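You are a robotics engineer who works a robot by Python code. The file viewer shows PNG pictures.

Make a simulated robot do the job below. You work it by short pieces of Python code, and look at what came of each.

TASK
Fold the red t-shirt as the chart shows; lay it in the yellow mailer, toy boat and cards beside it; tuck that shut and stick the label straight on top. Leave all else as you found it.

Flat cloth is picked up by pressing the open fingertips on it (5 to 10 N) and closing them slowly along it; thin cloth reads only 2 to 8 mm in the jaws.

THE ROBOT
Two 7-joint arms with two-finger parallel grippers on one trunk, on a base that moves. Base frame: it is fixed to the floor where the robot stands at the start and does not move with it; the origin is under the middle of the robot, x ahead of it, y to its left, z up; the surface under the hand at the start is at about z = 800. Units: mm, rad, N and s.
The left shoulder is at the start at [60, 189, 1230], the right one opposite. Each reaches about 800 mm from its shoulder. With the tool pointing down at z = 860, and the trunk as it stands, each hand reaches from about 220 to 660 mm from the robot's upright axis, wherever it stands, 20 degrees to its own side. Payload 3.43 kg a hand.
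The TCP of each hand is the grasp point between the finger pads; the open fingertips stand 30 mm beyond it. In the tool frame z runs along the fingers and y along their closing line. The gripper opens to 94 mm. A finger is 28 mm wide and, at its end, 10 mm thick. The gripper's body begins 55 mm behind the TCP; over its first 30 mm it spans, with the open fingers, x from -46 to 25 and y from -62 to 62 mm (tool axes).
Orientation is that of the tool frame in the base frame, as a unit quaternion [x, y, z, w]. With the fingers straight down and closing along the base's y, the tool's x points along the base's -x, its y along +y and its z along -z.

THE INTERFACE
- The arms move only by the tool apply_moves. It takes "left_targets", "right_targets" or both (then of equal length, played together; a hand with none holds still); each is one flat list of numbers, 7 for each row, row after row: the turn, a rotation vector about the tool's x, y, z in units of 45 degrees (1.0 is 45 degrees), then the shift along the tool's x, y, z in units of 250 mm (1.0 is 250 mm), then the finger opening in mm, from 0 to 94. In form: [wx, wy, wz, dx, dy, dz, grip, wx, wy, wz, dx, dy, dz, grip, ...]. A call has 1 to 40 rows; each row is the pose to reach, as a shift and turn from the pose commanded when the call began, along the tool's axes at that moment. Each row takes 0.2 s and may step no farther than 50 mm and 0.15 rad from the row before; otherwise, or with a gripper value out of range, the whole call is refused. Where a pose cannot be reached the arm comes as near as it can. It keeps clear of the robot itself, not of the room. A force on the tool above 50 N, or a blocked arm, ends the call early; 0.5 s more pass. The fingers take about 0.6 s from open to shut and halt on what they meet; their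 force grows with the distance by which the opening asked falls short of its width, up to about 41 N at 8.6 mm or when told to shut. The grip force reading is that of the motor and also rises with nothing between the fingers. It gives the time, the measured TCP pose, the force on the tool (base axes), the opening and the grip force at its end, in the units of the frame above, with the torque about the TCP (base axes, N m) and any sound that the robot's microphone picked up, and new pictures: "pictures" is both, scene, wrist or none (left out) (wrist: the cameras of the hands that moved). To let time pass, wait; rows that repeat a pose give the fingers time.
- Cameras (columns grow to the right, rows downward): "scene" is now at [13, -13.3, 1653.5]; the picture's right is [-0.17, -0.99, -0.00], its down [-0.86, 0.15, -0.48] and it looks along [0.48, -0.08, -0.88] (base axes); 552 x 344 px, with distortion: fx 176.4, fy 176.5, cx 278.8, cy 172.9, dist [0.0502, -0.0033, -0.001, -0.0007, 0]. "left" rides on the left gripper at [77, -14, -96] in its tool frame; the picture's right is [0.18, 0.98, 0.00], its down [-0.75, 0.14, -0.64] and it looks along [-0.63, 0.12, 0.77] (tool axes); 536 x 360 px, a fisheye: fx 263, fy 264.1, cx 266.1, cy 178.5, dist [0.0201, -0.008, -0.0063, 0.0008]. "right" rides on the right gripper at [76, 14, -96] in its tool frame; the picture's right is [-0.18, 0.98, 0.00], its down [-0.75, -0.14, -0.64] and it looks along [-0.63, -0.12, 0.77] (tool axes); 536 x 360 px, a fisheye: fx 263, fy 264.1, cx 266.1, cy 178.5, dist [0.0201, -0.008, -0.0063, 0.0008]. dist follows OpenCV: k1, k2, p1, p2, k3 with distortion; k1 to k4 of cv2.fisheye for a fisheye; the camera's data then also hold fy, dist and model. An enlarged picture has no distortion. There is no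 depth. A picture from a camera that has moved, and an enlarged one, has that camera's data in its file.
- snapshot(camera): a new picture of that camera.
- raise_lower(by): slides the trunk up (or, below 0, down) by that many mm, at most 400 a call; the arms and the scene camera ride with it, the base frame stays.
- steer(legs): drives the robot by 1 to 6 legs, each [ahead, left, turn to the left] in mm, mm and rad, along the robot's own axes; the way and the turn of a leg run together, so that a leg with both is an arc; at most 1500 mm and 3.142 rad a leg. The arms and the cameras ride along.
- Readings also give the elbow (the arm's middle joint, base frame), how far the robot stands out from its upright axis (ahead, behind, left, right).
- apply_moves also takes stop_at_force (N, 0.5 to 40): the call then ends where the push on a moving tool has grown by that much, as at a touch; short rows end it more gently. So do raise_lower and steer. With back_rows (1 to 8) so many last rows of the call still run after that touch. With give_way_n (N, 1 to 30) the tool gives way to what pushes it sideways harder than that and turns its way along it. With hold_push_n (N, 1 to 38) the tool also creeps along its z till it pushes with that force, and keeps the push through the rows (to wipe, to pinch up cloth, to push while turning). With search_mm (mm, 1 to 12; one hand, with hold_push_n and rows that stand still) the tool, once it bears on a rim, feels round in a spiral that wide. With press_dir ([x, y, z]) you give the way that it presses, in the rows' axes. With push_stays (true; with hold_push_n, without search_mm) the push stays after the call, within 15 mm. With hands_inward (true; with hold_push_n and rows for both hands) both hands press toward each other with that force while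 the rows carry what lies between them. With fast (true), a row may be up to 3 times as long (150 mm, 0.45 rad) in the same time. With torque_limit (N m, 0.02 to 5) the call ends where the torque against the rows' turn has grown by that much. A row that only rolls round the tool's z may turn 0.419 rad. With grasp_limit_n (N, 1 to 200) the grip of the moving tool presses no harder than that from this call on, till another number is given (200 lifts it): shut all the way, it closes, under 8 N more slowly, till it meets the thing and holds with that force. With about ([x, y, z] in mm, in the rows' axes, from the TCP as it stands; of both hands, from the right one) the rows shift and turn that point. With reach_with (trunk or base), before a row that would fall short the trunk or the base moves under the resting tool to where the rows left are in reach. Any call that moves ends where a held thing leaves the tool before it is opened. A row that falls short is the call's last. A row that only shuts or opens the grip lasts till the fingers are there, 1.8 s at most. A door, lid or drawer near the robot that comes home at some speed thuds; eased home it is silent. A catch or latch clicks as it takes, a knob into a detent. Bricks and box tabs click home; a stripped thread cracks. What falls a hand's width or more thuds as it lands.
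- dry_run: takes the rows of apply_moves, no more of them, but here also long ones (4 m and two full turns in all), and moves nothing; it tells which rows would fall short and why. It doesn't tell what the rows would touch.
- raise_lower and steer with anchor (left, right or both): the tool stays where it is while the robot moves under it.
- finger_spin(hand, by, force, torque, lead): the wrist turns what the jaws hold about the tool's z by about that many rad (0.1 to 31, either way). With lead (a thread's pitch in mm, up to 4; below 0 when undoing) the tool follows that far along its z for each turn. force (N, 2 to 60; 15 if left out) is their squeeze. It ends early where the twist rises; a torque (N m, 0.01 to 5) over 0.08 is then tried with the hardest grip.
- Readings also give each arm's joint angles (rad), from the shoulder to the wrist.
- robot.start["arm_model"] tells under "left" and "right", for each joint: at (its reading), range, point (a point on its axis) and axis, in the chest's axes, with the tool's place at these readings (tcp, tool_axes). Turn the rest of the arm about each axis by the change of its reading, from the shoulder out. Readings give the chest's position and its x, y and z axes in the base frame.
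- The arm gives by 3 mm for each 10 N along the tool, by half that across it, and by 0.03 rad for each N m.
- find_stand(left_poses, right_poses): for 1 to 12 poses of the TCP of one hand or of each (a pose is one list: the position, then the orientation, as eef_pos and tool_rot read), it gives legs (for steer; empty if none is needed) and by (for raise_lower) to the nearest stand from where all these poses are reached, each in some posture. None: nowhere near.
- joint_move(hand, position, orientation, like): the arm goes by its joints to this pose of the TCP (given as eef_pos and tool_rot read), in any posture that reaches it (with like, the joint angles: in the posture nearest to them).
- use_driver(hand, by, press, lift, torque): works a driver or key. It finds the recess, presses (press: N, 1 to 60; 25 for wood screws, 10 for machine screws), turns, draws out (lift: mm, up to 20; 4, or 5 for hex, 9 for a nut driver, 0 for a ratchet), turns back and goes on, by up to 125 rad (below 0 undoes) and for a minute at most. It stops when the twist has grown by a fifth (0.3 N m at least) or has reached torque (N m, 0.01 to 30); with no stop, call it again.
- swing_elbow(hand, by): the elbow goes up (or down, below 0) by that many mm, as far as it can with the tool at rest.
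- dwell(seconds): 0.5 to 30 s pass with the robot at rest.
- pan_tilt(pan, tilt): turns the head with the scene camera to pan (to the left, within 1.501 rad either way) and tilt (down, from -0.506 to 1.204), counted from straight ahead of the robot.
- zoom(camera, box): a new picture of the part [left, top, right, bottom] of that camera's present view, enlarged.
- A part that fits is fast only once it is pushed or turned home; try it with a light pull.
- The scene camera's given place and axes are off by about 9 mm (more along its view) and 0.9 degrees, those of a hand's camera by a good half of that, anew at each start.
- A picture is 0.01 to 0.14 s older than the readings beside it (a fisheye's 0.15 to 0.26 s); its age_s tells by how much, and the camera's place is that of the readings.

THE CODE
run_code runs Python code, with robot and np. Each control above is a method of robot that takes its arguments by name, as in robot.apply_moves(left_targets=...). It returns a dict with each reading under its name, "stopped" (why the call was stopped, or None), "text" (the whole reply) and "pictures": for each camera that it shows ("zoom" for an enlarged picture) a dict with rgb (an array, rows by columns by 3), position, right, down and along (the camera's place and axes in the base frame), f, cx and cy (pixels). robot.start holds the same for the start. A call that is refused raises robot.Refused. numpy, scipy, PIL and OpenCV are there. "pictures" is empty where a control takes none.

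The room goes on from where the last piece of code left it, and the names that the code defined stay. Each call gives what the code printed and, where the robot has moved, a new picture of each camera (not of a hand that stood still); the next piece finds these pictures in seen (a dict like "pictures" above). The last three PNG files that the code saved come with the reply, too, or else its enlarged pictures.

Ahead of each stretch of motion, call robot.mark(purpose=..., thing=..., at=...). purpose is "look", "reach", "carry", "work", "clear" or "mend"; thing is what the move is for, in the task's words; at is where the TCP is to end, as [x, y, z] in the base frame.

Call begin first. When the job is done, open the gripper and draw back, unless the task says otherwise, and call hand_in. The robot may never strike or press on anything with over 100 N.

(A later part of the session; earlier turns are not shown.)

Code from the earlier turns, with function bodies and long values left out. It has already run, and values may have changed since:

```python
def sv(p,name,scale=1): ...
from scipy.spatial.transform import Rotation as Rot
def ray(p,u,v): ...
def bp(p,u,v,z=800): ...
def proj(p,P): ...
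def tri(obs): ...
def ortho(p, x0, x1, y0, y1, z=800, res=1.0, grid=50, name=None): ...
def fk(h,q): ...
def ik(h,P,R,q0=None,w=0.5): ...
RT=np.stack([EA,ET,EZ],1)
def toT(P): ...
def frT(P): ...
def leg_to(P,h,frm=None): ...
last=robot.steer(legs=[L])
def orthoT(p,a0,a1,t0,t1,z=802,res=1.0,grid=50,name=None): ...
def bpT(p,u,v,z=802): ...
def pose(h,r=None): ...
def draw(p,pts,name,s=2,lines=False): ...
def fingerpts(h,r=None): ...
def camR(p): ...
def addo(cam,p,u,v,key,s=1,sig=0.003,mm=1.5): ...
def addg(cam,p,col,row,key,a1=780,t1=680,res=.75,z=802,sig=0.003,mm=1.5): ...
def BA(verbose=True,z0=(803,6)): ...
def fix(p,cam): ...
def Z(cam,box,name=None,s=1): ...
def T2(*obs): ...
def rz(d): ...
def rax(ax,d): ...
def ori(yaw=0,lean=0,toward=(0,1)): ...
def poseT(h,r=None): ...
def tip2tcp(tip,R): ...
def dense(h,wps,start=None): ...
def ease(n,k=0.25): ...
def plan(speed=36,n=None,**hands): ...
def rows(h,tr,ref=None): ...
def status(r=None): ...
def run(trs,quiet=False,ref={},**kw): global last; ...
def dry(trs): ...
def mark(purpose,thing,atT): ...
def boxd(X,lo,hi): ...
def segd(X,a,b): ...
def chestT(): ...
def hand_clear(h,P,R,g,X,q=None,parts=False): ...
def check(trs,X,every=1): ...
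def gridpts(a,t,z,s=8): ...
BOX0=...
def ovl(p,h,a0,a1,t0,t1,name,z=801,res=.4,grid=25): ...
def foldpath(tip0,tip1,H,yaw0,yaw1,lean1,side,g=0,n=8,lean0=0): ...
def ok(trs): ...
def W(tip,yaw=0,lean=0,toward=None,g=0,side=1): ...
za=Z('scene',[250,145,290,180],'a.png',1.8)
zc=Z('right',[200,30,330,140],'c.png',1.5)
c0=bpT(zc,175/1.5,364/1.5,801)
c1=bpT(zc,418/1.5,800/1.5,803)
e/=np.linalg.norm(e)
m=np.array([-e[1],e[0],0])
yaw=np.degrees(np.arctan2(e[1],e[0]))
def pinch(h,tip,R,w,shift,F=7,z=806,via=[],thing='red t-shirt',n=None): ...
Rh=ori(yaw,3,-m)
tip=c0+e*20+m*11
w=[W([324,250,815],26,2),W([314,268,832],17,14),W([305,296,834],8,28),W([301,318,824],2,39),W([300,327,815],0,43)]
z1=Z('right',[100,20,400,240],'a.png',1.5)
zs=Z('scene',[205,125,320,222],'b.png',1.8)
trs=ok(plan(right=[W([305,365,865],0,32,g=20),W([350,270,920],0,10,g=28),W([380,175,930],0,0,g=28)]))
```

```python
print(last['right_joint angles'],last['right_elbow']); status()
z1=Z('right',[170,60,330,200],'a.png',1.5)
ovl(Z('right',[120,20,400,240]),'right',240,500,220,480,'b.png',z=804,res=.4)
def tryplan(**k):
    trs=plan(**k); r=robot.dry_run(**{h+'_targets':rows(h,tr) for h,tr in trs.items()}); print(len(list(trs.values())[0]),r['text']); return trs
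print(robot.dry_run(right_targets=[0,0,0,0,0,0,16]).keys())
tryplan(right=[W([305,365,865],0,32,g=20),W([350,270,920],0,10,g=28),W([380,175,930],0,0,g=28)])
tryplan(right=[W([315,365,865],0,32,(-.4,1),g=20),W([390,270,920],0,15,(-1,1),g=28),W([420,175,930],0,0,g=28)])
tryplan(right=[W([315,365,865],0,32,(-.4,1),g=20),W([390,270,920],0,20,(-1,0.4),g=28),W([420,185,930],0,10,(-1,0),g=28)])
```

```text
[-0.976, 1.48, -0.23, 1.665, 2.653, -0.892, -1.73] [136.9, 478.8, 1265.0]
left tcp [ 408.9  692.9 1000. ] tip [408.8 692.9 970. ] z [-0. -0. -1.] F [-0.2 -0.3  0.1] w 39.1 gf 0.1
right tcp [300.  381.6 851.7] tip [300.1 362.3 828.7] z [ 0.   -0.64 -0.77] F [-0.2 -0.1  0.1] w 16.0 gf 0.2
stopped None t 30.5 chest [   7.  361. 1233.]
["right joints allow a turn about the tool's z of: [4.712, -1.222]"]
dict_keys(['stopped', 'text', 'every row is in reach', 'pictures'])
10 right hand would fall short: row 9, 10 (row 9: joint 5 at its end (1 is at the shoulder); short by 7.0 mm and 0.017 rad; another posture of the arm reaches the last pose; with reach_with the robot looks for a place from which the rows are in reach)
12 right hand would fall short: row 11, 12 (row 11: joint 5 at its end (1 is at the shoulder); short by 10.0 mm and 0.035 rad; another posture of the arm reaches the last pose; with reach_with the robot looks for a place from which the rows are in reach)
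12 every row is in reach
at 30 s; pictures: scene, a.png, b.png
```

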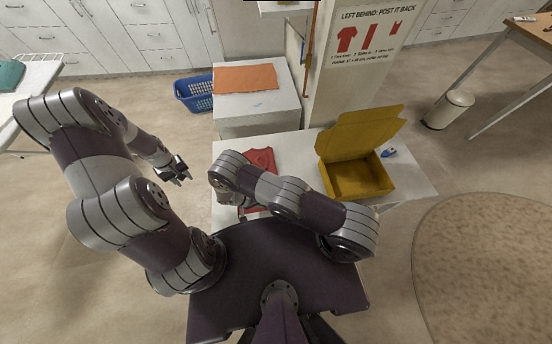

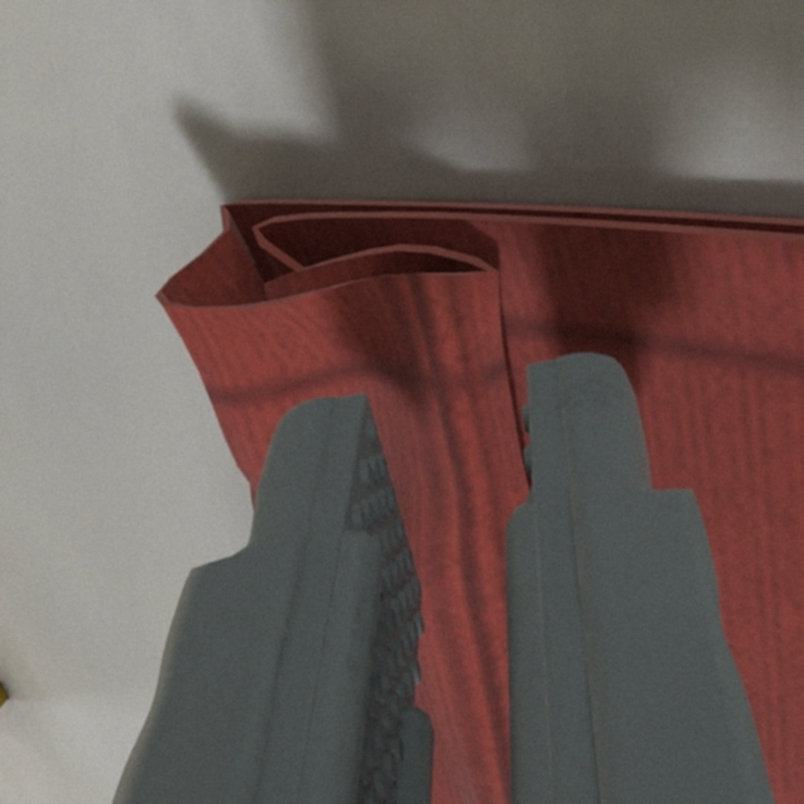

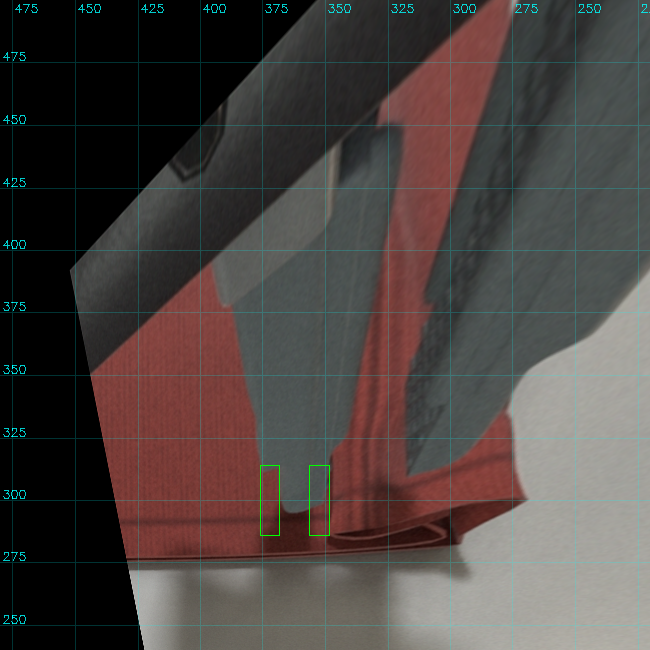

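```python
for n,(u,v) in dict(e1=(287,205),e2=(330,265),e3=(392,340),e4=(440,358),ap1=(197,272),ap2=(300,350),ap3=(402,420)).items(): print(n,bpT(za,u/1.8,v/1.8,815).round(0))
def ikT(h,P,R,q0):
    C,Rc=chestT(); return ik(h,Rc.T@(P-C),Rc.T@R,q0)
def fkT(h,q):
    C,Rc=chestT(); p,R,pts=fk(h,q); return Rc@p+C,Rc@R,pts@Rc.T+C
def simj(h,q0,q1,n=8):
    for s in np.linspace(0,1,n+1):
        p,R,_=fkT(h,q0+(q1-q0)*s); print((p+30*R[:,2]).round(0),R[:,2].round(2))
A=W([310,362,880],0,36,g=0); B=W([545,335,880],29,10,side=-1,g=0)
qa=ikT('right',A[0],A[1],last['right_joint angles'])[0]; qb=ikT('right',B[0],B[1],[-.3,1.2,.2,1,0,.6,.3])[0]
print(qa.round(2),qb.round(2)); simj('right',qa,qb)
```

```text
e1 [589. 375. 815.]
e2 [564. 364. 815.]
e3 [533. 348. 815.]
e4 [524. 334. 815.]
ap1 [568. 406. 815.]
ap2 [534. 377. 815.]
ap3 [504. 348. 815.]
[-0.93  1.3  -0.24  1.83  2.65 -0.84 -1.77] [-0.25  1.18  0.22  1.01  0.24  0.8  -0.43]
[310. 362. 880.] [-0.   -0.59 -0.81]
[399. 398. 863.] [ 0.22 -0.39 -0.89]
[471. 437. 861.] [ 0.37 -0.17 -0.92]
[522. 470. 868.] [ 0.43  0.06 -0.9 ]
[552. 491. 878.] [ 0.41  0.24 -0.88]
[563. 490. 884.] [ 0.32  0.36 -0.88]
[561. 465. 885.] [ 0.19  0.39 -0.9 ]
[553. 413. 881.] [ 0.05  0.32 -0.95]
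[545. 335. 880.] [-0.08  0.15 -0.98]
at 30 s; pictures: none, as the robot has not moved
```

```python
def jmove(h,w,like=None):
    global last
    k={} if like is None else dict(like=[float(x) for x in like])
    last=robot.joint_move(hand=h,position=[float(x) for x in frT(w[0])],orientation=[float(x) for x in Rot.from_matrix(RT@w[1]).as_quat()],**k); status(); print(last[h+'_joint angles'])
A=W([315,368,888],0,36,g=0); B=W([550,340,870],29,10,side=-1,g=0)
mark('reach','red t-shirt, right cuff',B[0])
run(ok(plan(n=3,right=[A])),quiet=True)
jmove('right',B,qb)
z1=Z('right',[150,20,400,240],'a.png',1.5)
ovl(z1,'right',440,700,250,480,'b.png',z=812,res=.35)
zs=Z('scene',[205,125,320,222]); orthoT(zs,200,720,150,650,res=.7,name='c.png',z=804)
```

```text
left tcp [ 408.9  692.8 1000. ] tip [408.8 692.8 970. ] z [-0. -0. -1.] F [-0.1 -0.3  0.2] w 39.1 gf 0.0
right tcp [552.7 335.8 899.9] tip [550.1 340.5 870.4] z [-0.09  0.16 -0.98] F [-0.1  0.2  0. ] w 0.0 gf 32.4
stopped None t 35.3 chest [   8.  360. 1233.]
[-0.264, 1.424, -0.237, 1.237, 0.248, 0.775, -0.426]
at 35 s; pictures: scene, right, a.png, b.png, c.png
```

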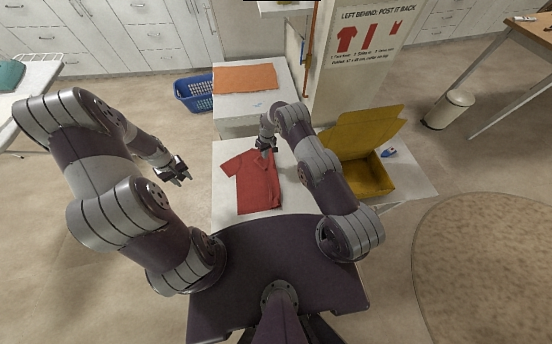

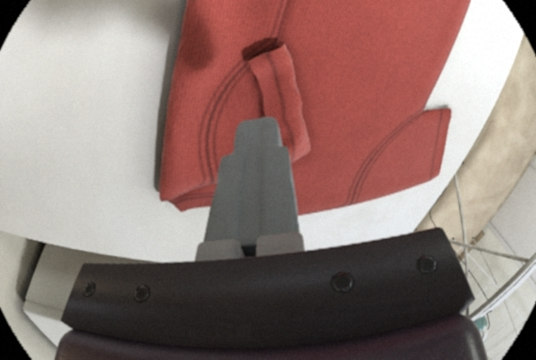

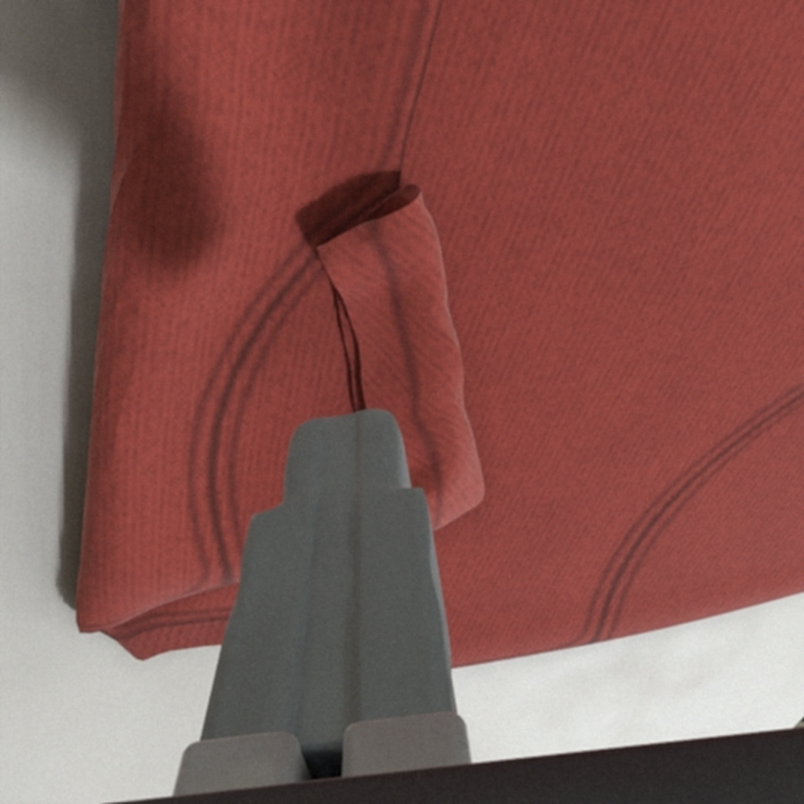

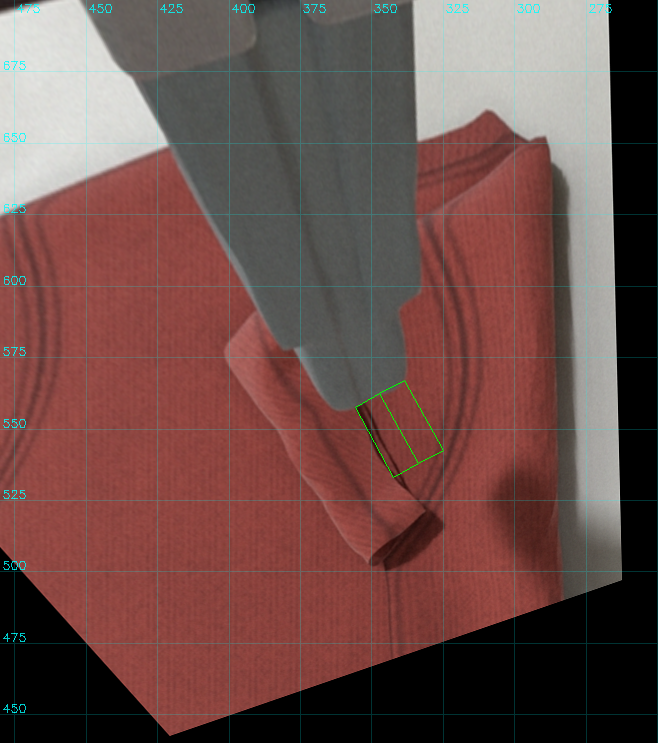

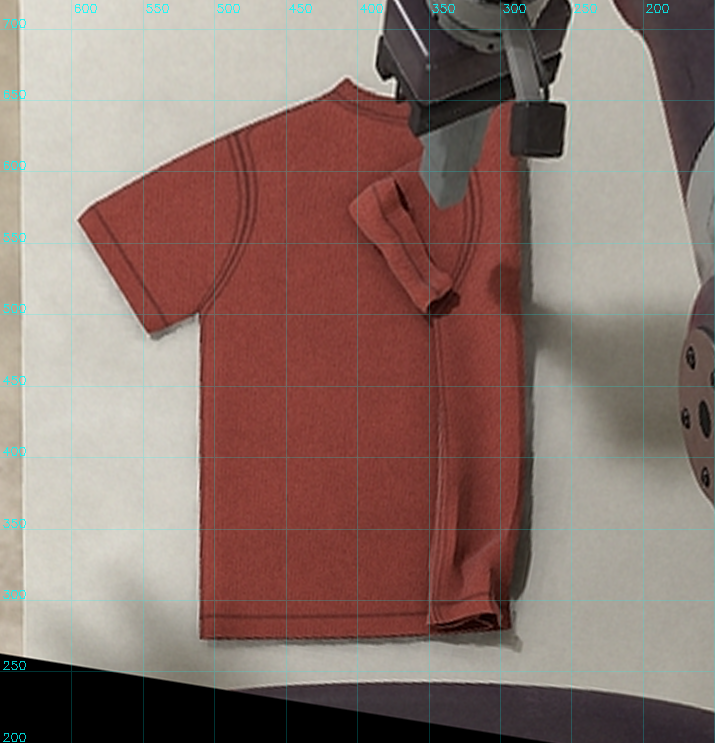

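```python
A=W([555,337,809],29,10,side=-1,g=0)
mark('work','red t-shirt, right cuff',A[0])
run(ok(plan(n=5,right=[A])),quiet=True)
P,R=poseT('right'); y=R[:,1]; print(y)
tr=[(P,R,0)]*4+[(P+y*g/2,R,g) for g in(7,14,21,28,35,42,49,56,62)]
run({'right':tr},hold_push_n=3)
z1=Z('right',[150,20,400,240],'a.png',1.5)
za=Z('scene',[245,140,295,180],'b.png',1.8)
```

```text
[-0.4816625   0.85952509  0.17093233]
left tcp [ 408.8  692.9 1000. ] tip [408.8 692.8 970. ] z [ 0. -0. -1.] F [-0.2 -0.3  0.2] w 39.1 gf 0.0
right tcp [542.4 359.6 838. ] tip [540.  363.9 808.4] z [-0.08  0.14 -0.99] F [ 0.1 -0.6  2.5] w 62.3 gf 0.0
stopped None t 39.7 chest [   7.  360. 1233.]
["right joints allow a turn about the tool's z of: [3.316, -2.618]"]
at 40 s; pictures: scene, right, a.png, b.png
```

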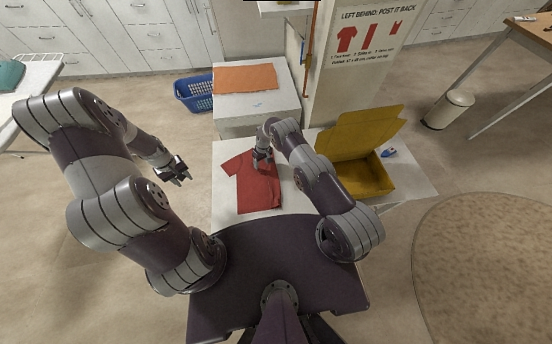

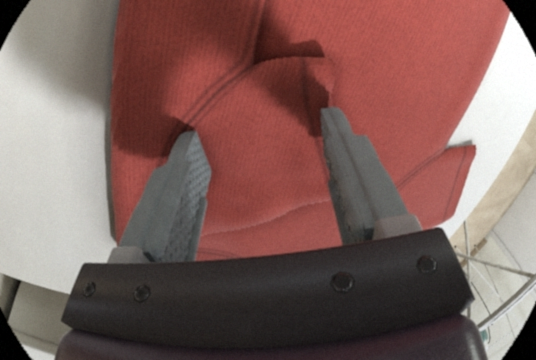

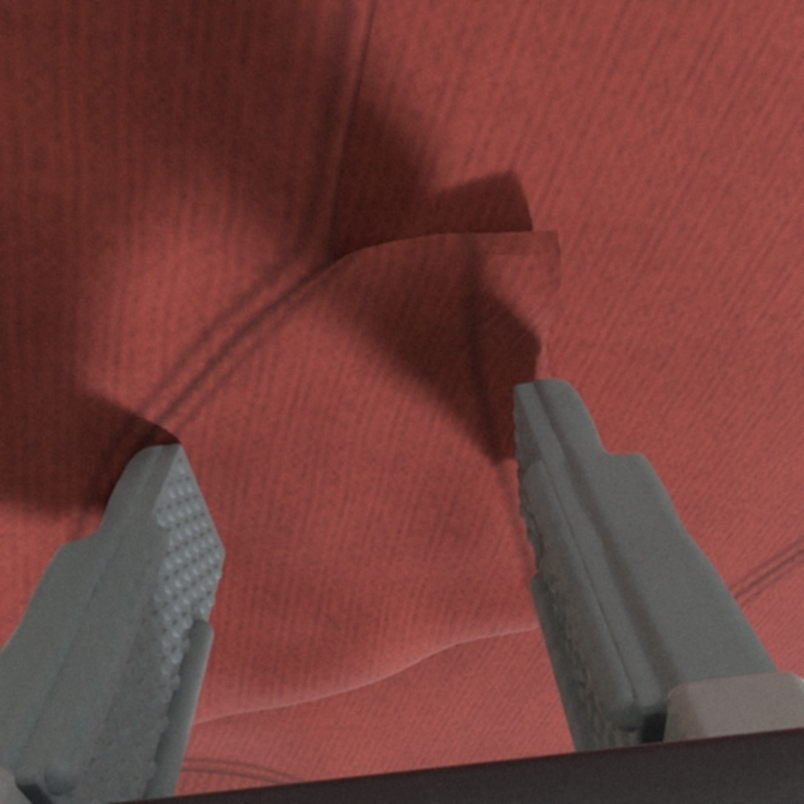

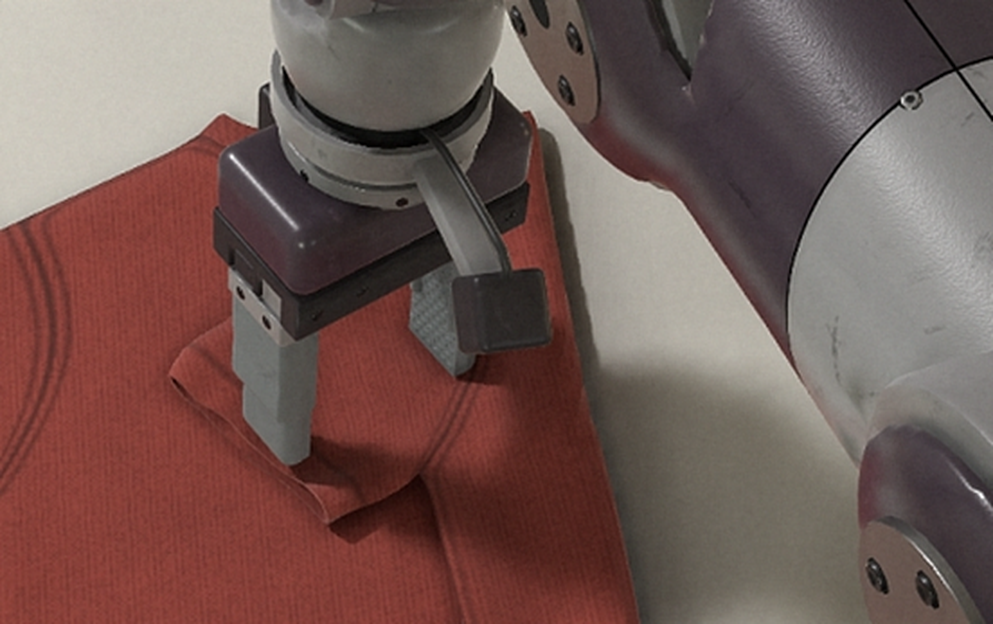

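```python
mL=np.array([.55,-.835,0]); RL=ori(33.4,3,-mL)
wr=[W([537,360,850],27,8,side=-1,g=62),W([430,240,920],12,0,g=45),W([350,70,950],0,0,g=30)]
wl=[W([440,670,955],32,0,g=34),W([500,610,890],33,2,g=28),(tip2tcp(np.array([527,574,830])+11*mL,RL),RL,28)]
trs=ok(plan(right=wr,left=wl)); check(trs,BOX0,2)
mark('reach','red t-shirt, left sleeve',wl[-1][0])
run(trs)
z1=Z('left',[150,30,400,240],'a.png',1.5)
ovl(z1,'left',440,660,460,680,'b.png',z=803,res=.3)
zs=Z('scene',[205,125,320,222]); orthoT(zs,200,720,150,650,res=.7,name='c.png',z=804)
```

```text
right [(163, 'fore'), (167, 'fore'), (133, 'body'), (94, 'body'), (60, 'body'), (80, 'body'), (72, 'f2')] q [ 0.31  0.71  0.02  2.29  0.01  0.12 -0.33]
left [(522, 'cam'), (496, 'cam'), (471, 'cam'), (448, 'cam'), (425, 'cam'), (403, 'cam'), (389, 'cam')] q [0.07 1.07 0.41 1.17 0.1  0.47 0.44]
left tcp [532.9 566.3 860.5] tip [533.7 565.  830.5] z [ 0.03 -0.04 -1.  ] F [0.3 0.  0.1] w 30.0 gf 0.1
right tcp [349.4  69.4 977.1] tip [349.4  69.5 947.1] z [ 0.    0.01 -1.  ] F [-0.1  0.2  0.2] w 30.4 gf 0.0
stopped None t 43.9 chest [   8.  359. 1233.]
["left joints allow a turn about the tool's z of: [3.316, -2.443]", "right joints allow a turn about the tool's z of: [3.316, -2.618]"]
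at 44 s; pictures: scene, right, left, a.png, b.png, c.png
```

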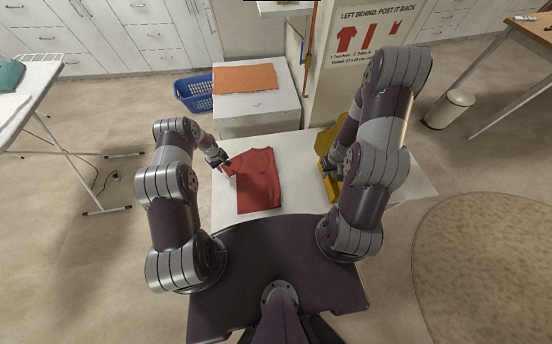

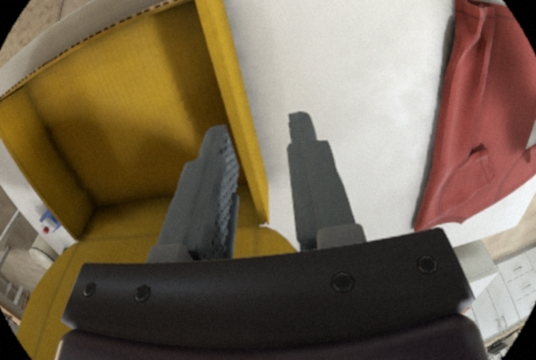

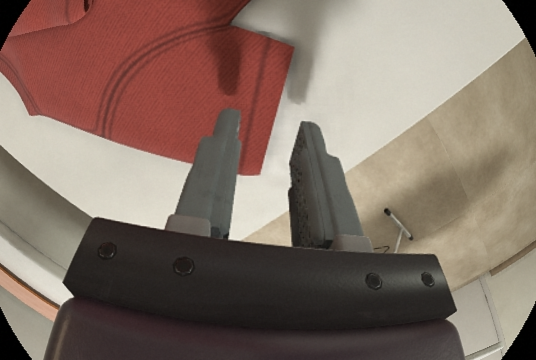

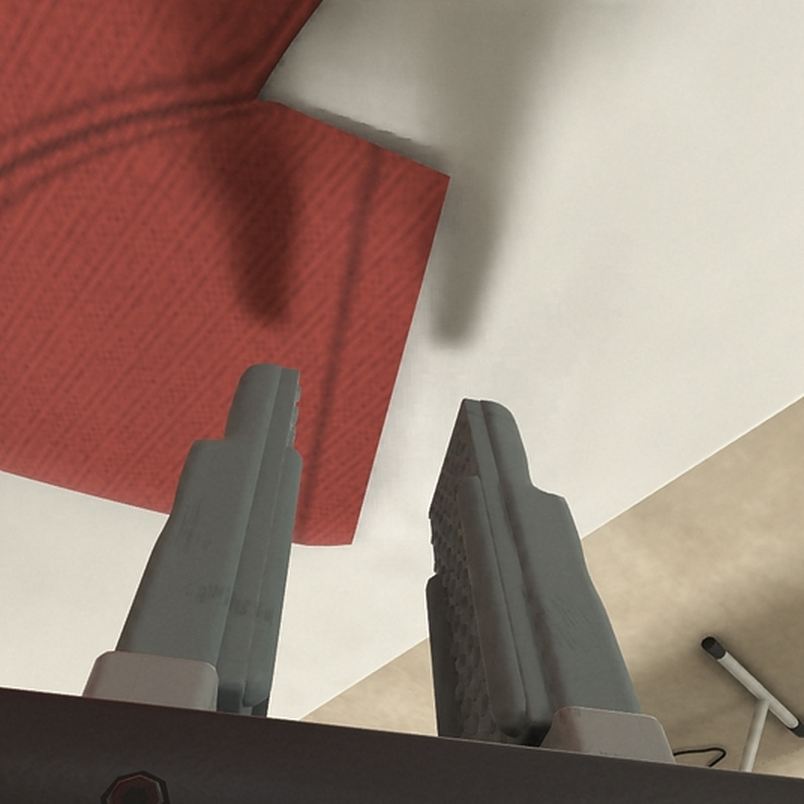

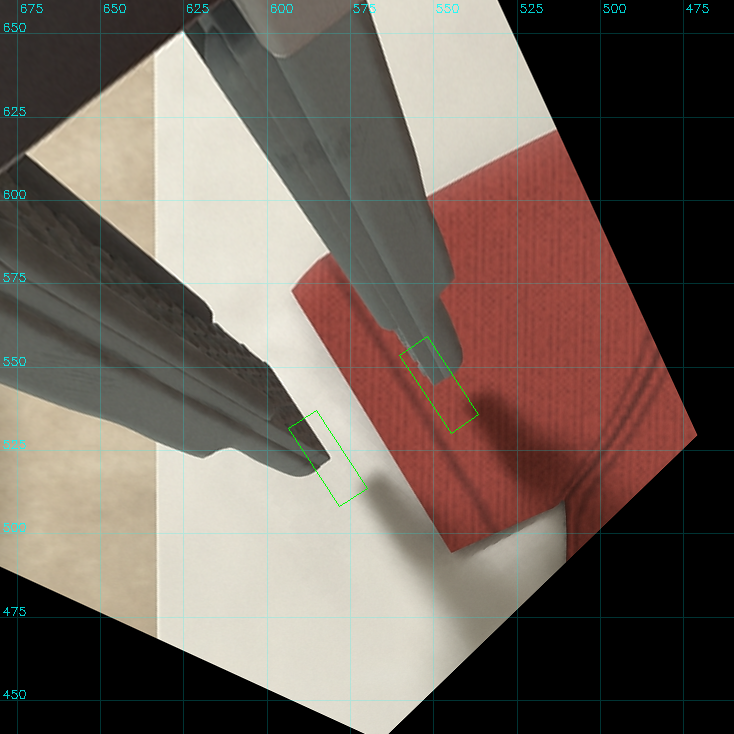

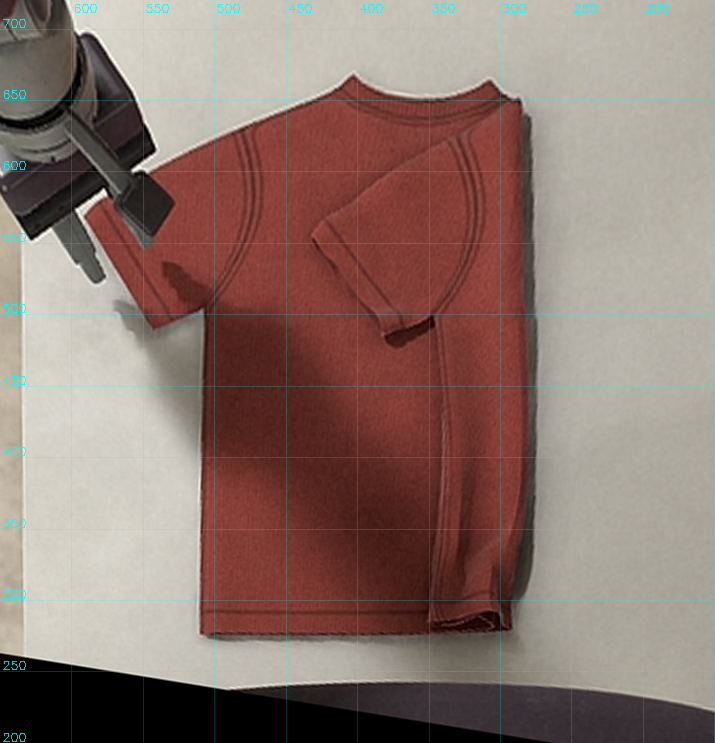

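```python
mL=np.array([.515,-.857,0]); RL=ori(31,3,-mL)
tip=np.array([532,568,0])+12*mL
pinch('left',tip,RL,30,mL,thing='red t-shirt, left sleeve',n=4,z=807)
z1=Z('left',[190,40,350,190],'a.png',1.5)
```

```text
left tcp [544.5 547.6 830.9] tip [545.5 546.3 800.9] z [ 0.03 -0.04 -1.  ] F [-0.5  1.5  7.3] w 5.3 gf 6.0
right tcp [349.   69.2 977.2] tip [349.1  69.4 947.2] z [ 0.    0.01 -1.  ] F [-0.1  0.2  0. ] w 30.4 gf 0.1
stopped None t 47.5 chest [   7.  359. 1233.]
["left joints allow a turn about the tool's z of: [3.316, -2.443]"]
at 48 s; pictures: scene, left, a.png
```

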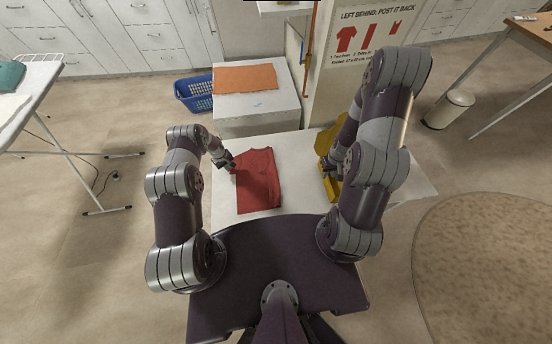

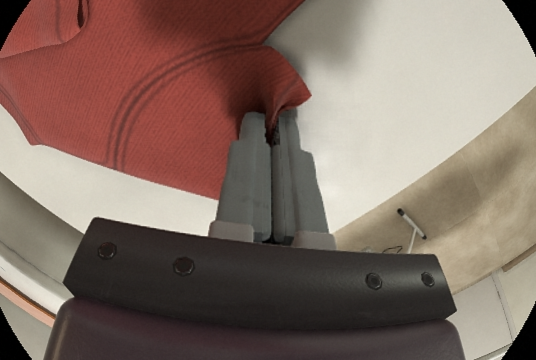

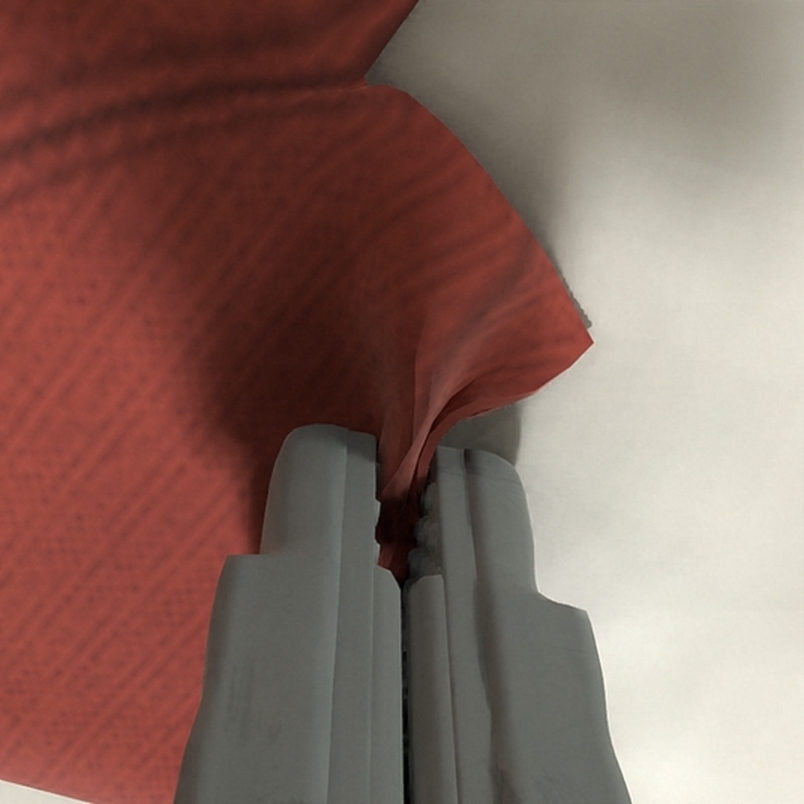

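```python
tipL=np.array([546,545.5,801.])
w=foldpath(tipL,[546,366,822],66,31,-29,28,-1)
trs=ok(plan(n=20,left=w)); check(trs,BOX0,4)
mark('work','red t-shirt, left side',w[-1][0])
run(trs); print(last['left_joint angles'])
z1=Z('left',[150,0,450,220],'a.png',1.5)
ovl(z1,'left',400,700,260,560,'b.png',z=804)
```

```text
left [(353, 'cam'), (300, 'fore'), (212, 'fore'), (139, 'fore'), (118, 'fore')] q [-0.57  1.39  0.25  0.82 -0.68  0.85  0.57]
left tcp [539.2 354.3 846.8] tip [546.  366.4 820.2] z [ 0.23  0.4  -0.89] F [-0.  -0.1  0. ] w 3.4 gf 40.9
right tcp [349.3  68.4 977.3] tip [349.4  68.6 947.3] z [ 0.    0.01 -1.  ] F [-0.2  0.1  0.2] w 30.4 gf 0.0
stopped None t 52.6 chest [   8.  358. 1233.]
["left joints allow a turn about the tool's z of: [3.491, -2.443]"]
[-0.569, 1.368, 0.267, 0.838, -0.679, 0.827, 0.579]
at 53 s; pictures: scene, left, a.png, b.png
```

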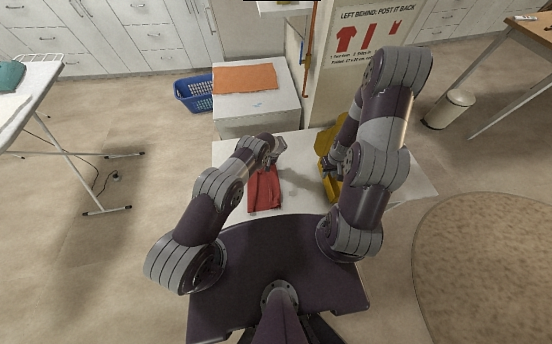

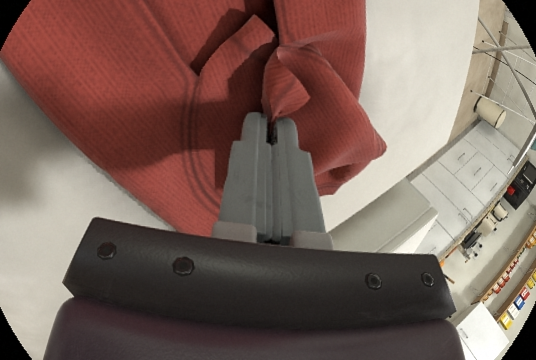

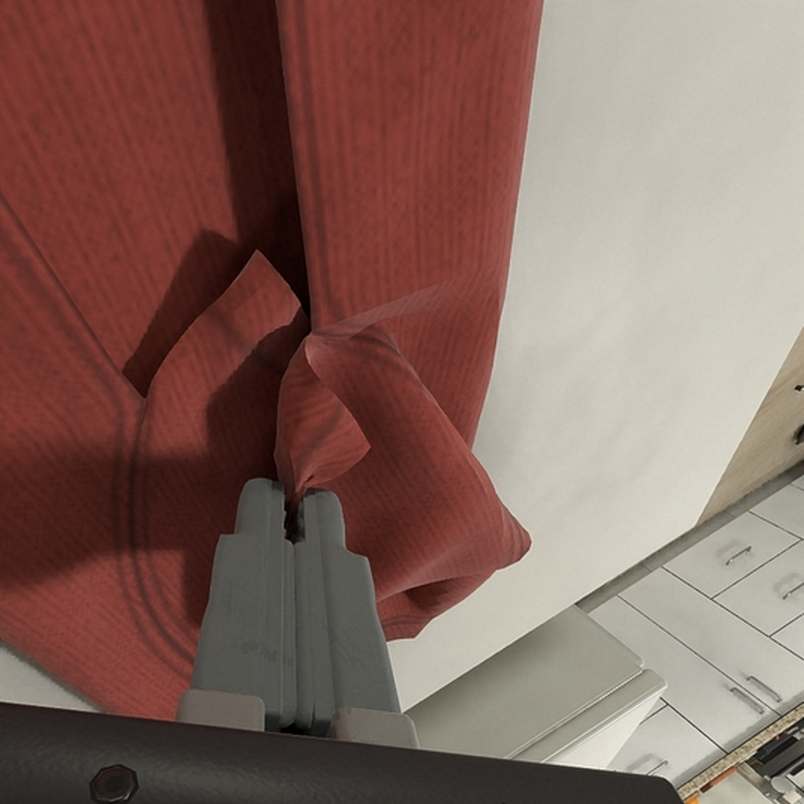

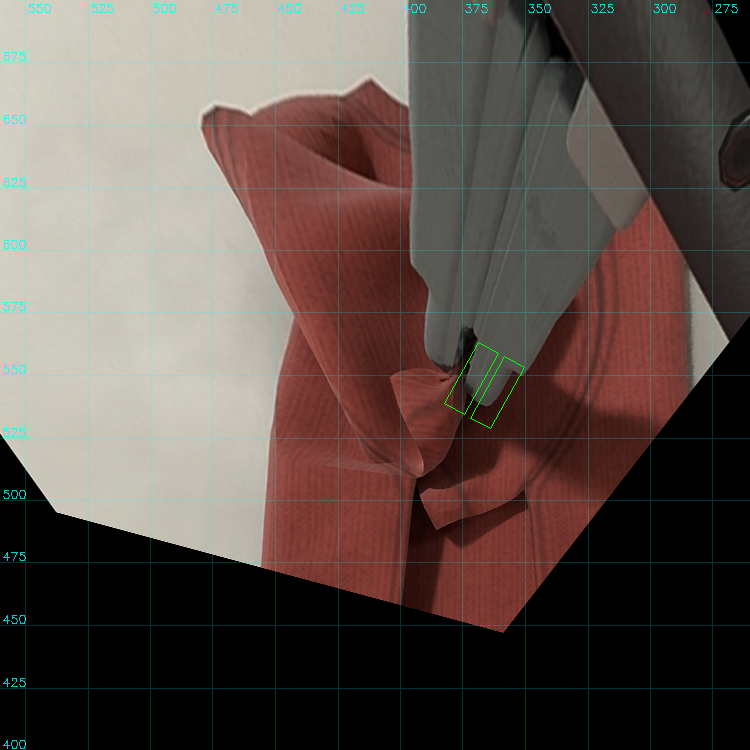

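```python
zs=Z('scene',[205,125,320,222],'a.png',1.8)
z2=Z('right',[400,0,536,240],'b.png',1.5)
z3=Z('left',[240,50,420,220],'c.png',1.5)
```

```text
at 56 s; pictures: a.png, b.png, c.png
```

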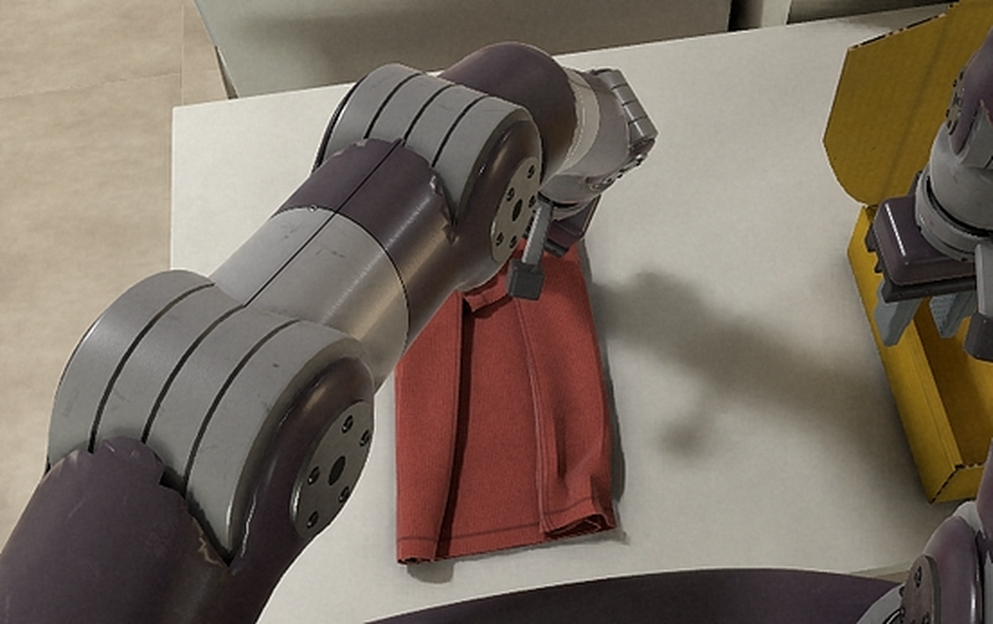

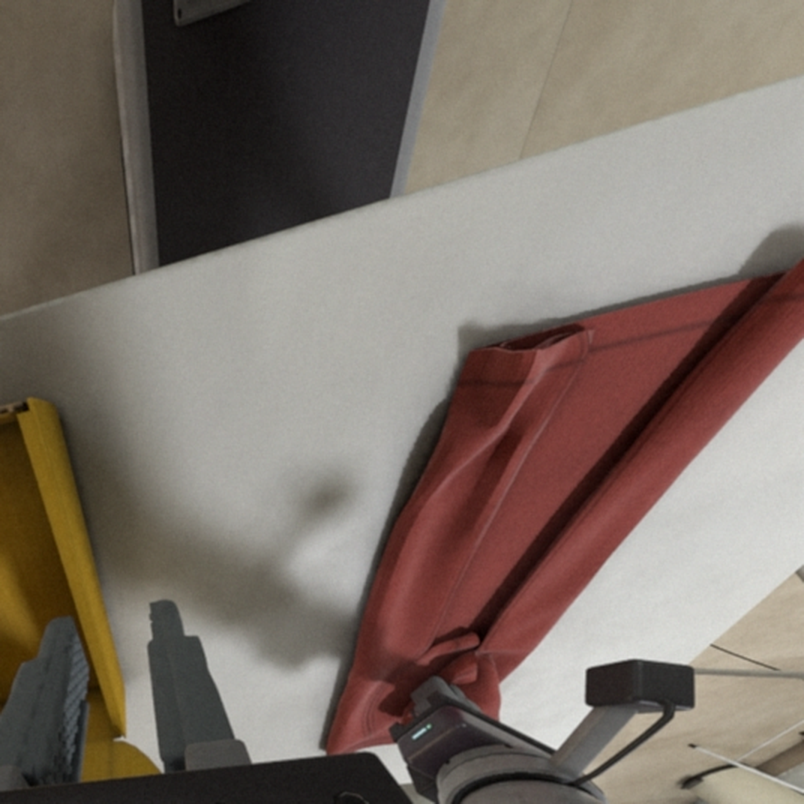

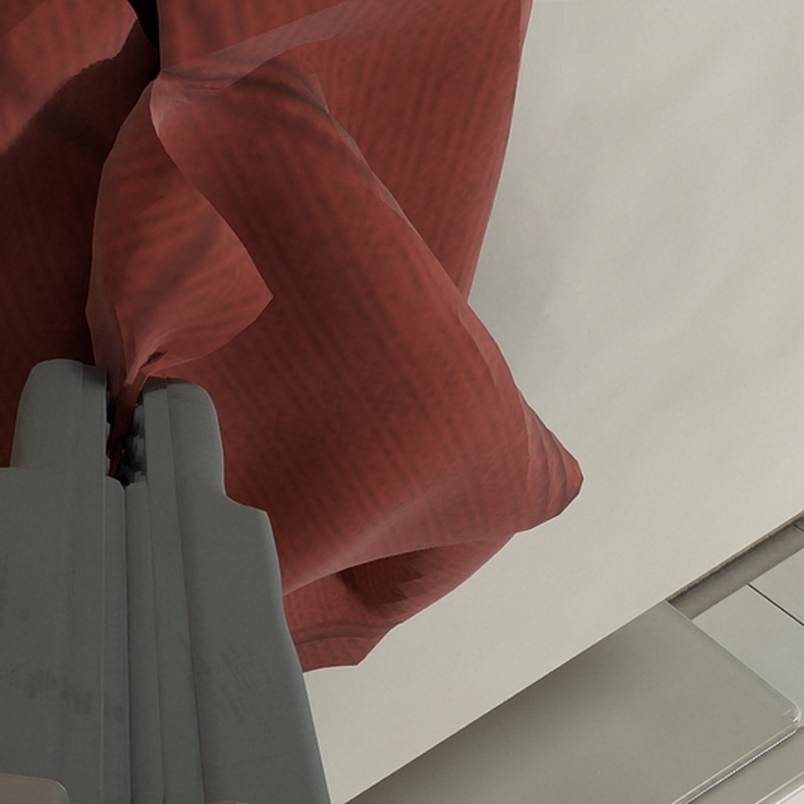

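```python
w=[W([536,354,824],-38,43,side=-1)]
trs=ok(plan(n=6,left=w)); check(trs,BOX0,3)
mark('work','red t-shirt, left sleeve',w[-1][0])
run(trs); print(last['left_joint angles'])
z1=Z('left',[150,0,450,220],'a.png',1.5)
ovl(z1,'left',400,700,260,560,'b.png',z=804)
zs=Z('scene',[205,125,320,222],'c.png',1.8)
```

```text
left [(99, 'fore'), (89, 'fore')] q [-0.71  1.41  0.33  0.8  -1.    0.95  0.8 ]
left tcp [523.4 337.5 846.5] tip [535.9 353.6 824.5] z [ 0.42  0.54 -0.73] F [ 0.2 -0.1 -0.4] w 3.4 gf 40.8
right tcp [349.4  68.4 977.3] tip [349.5  68.6 947.3] z [ 0.    0.01 -1.  ] F [-0.1  0.2  0.1] w 30.4 gf 0.1
stopped None t 60.1 chest [   7.  358. 1233.]
["left joints allow a turn about the tool's z of: [3.84, -2.094]"]
[-0.707, 1.396, 0.333, 0.815, -0.995, 0.944, 0.801]
at 61 s; pictures: scene, left, a.png, b.png, c.png
```

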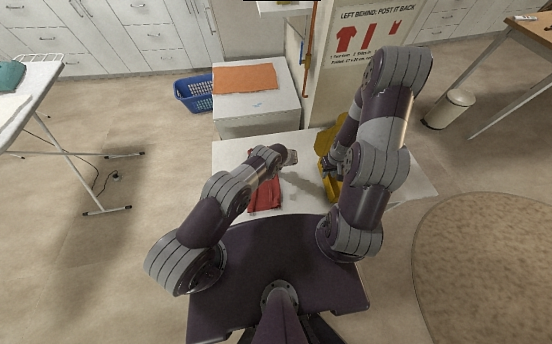

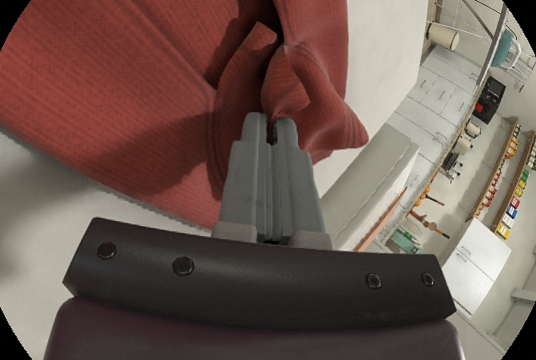

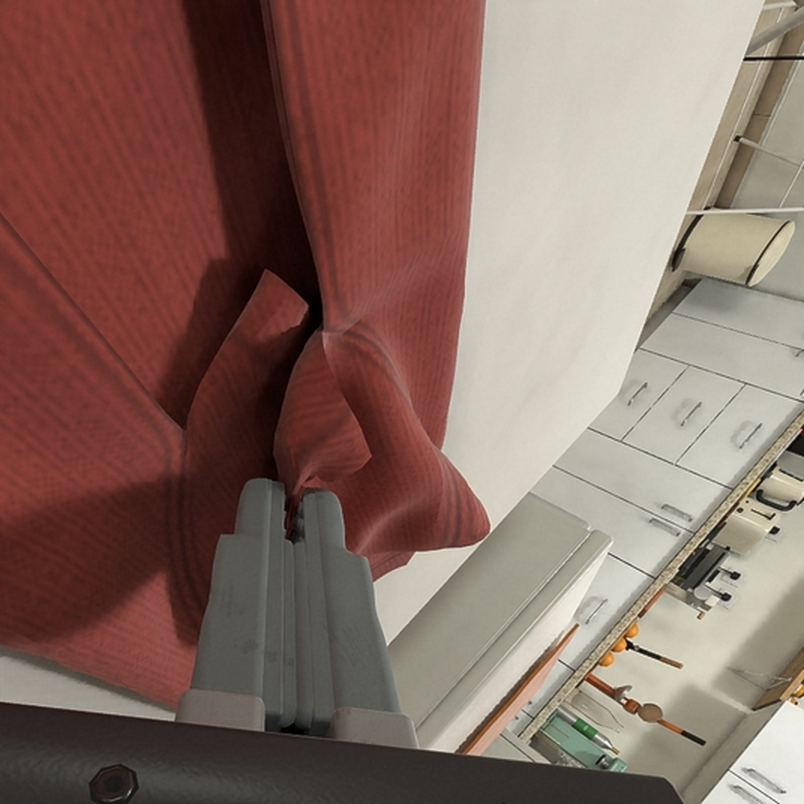

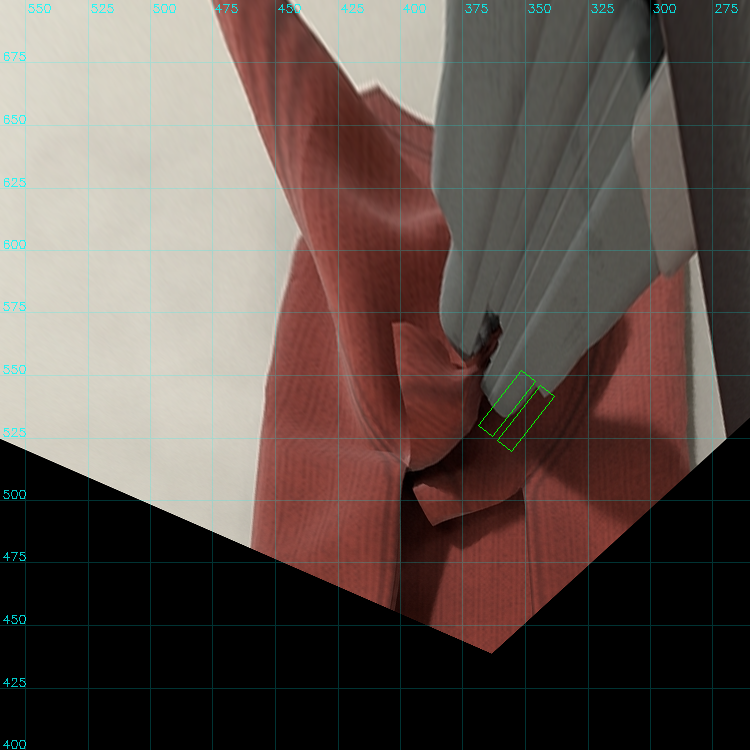

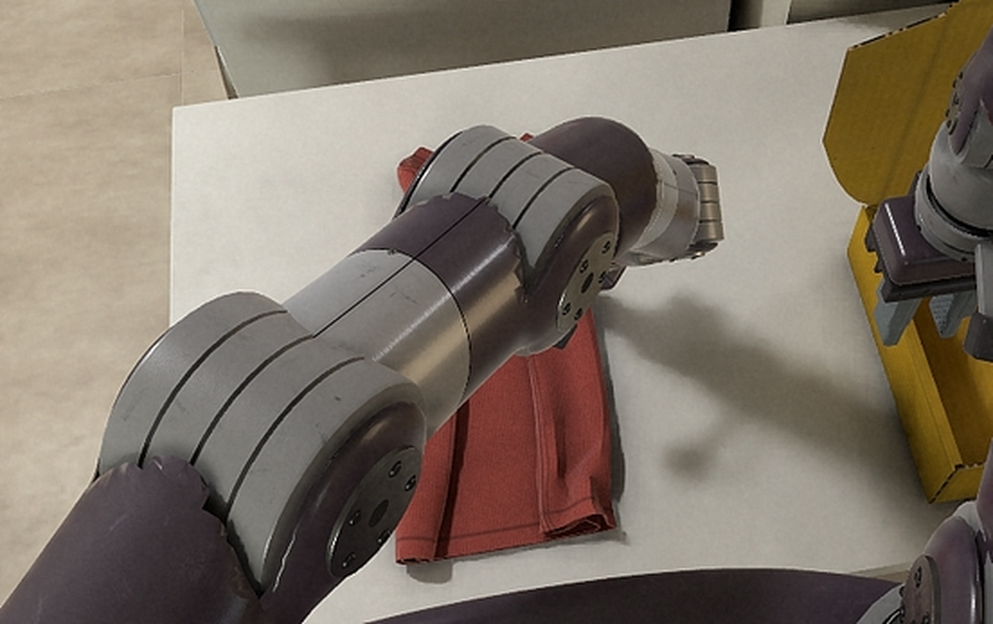

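```python
za=Z('scene',[240,138,275,165],'a.png',1.8)
z2=Z('right',[440,170,536,250],'b.png',1.5)
print(T2((z1,488,532,1.5),(zs,402,160,1.8)))
print(T2((z1,488,532,1.5),(z3,582,475,1.5)))
print('armpit',T2((z1,324,330,1.5),(z3,155,80,1.5)))
z4=Z('left',[240,30,400,190],'c.png',1.5)
```

```text
(array([625., 426., 839.]), [1.6, 1.6])
(array([515., 380., 877.]), [8.2, 8.2])
armpit (array([502., 388., 817.]), [0.8, 0.8])
at 64 s; pictures: a.png, b.png, c.png
```

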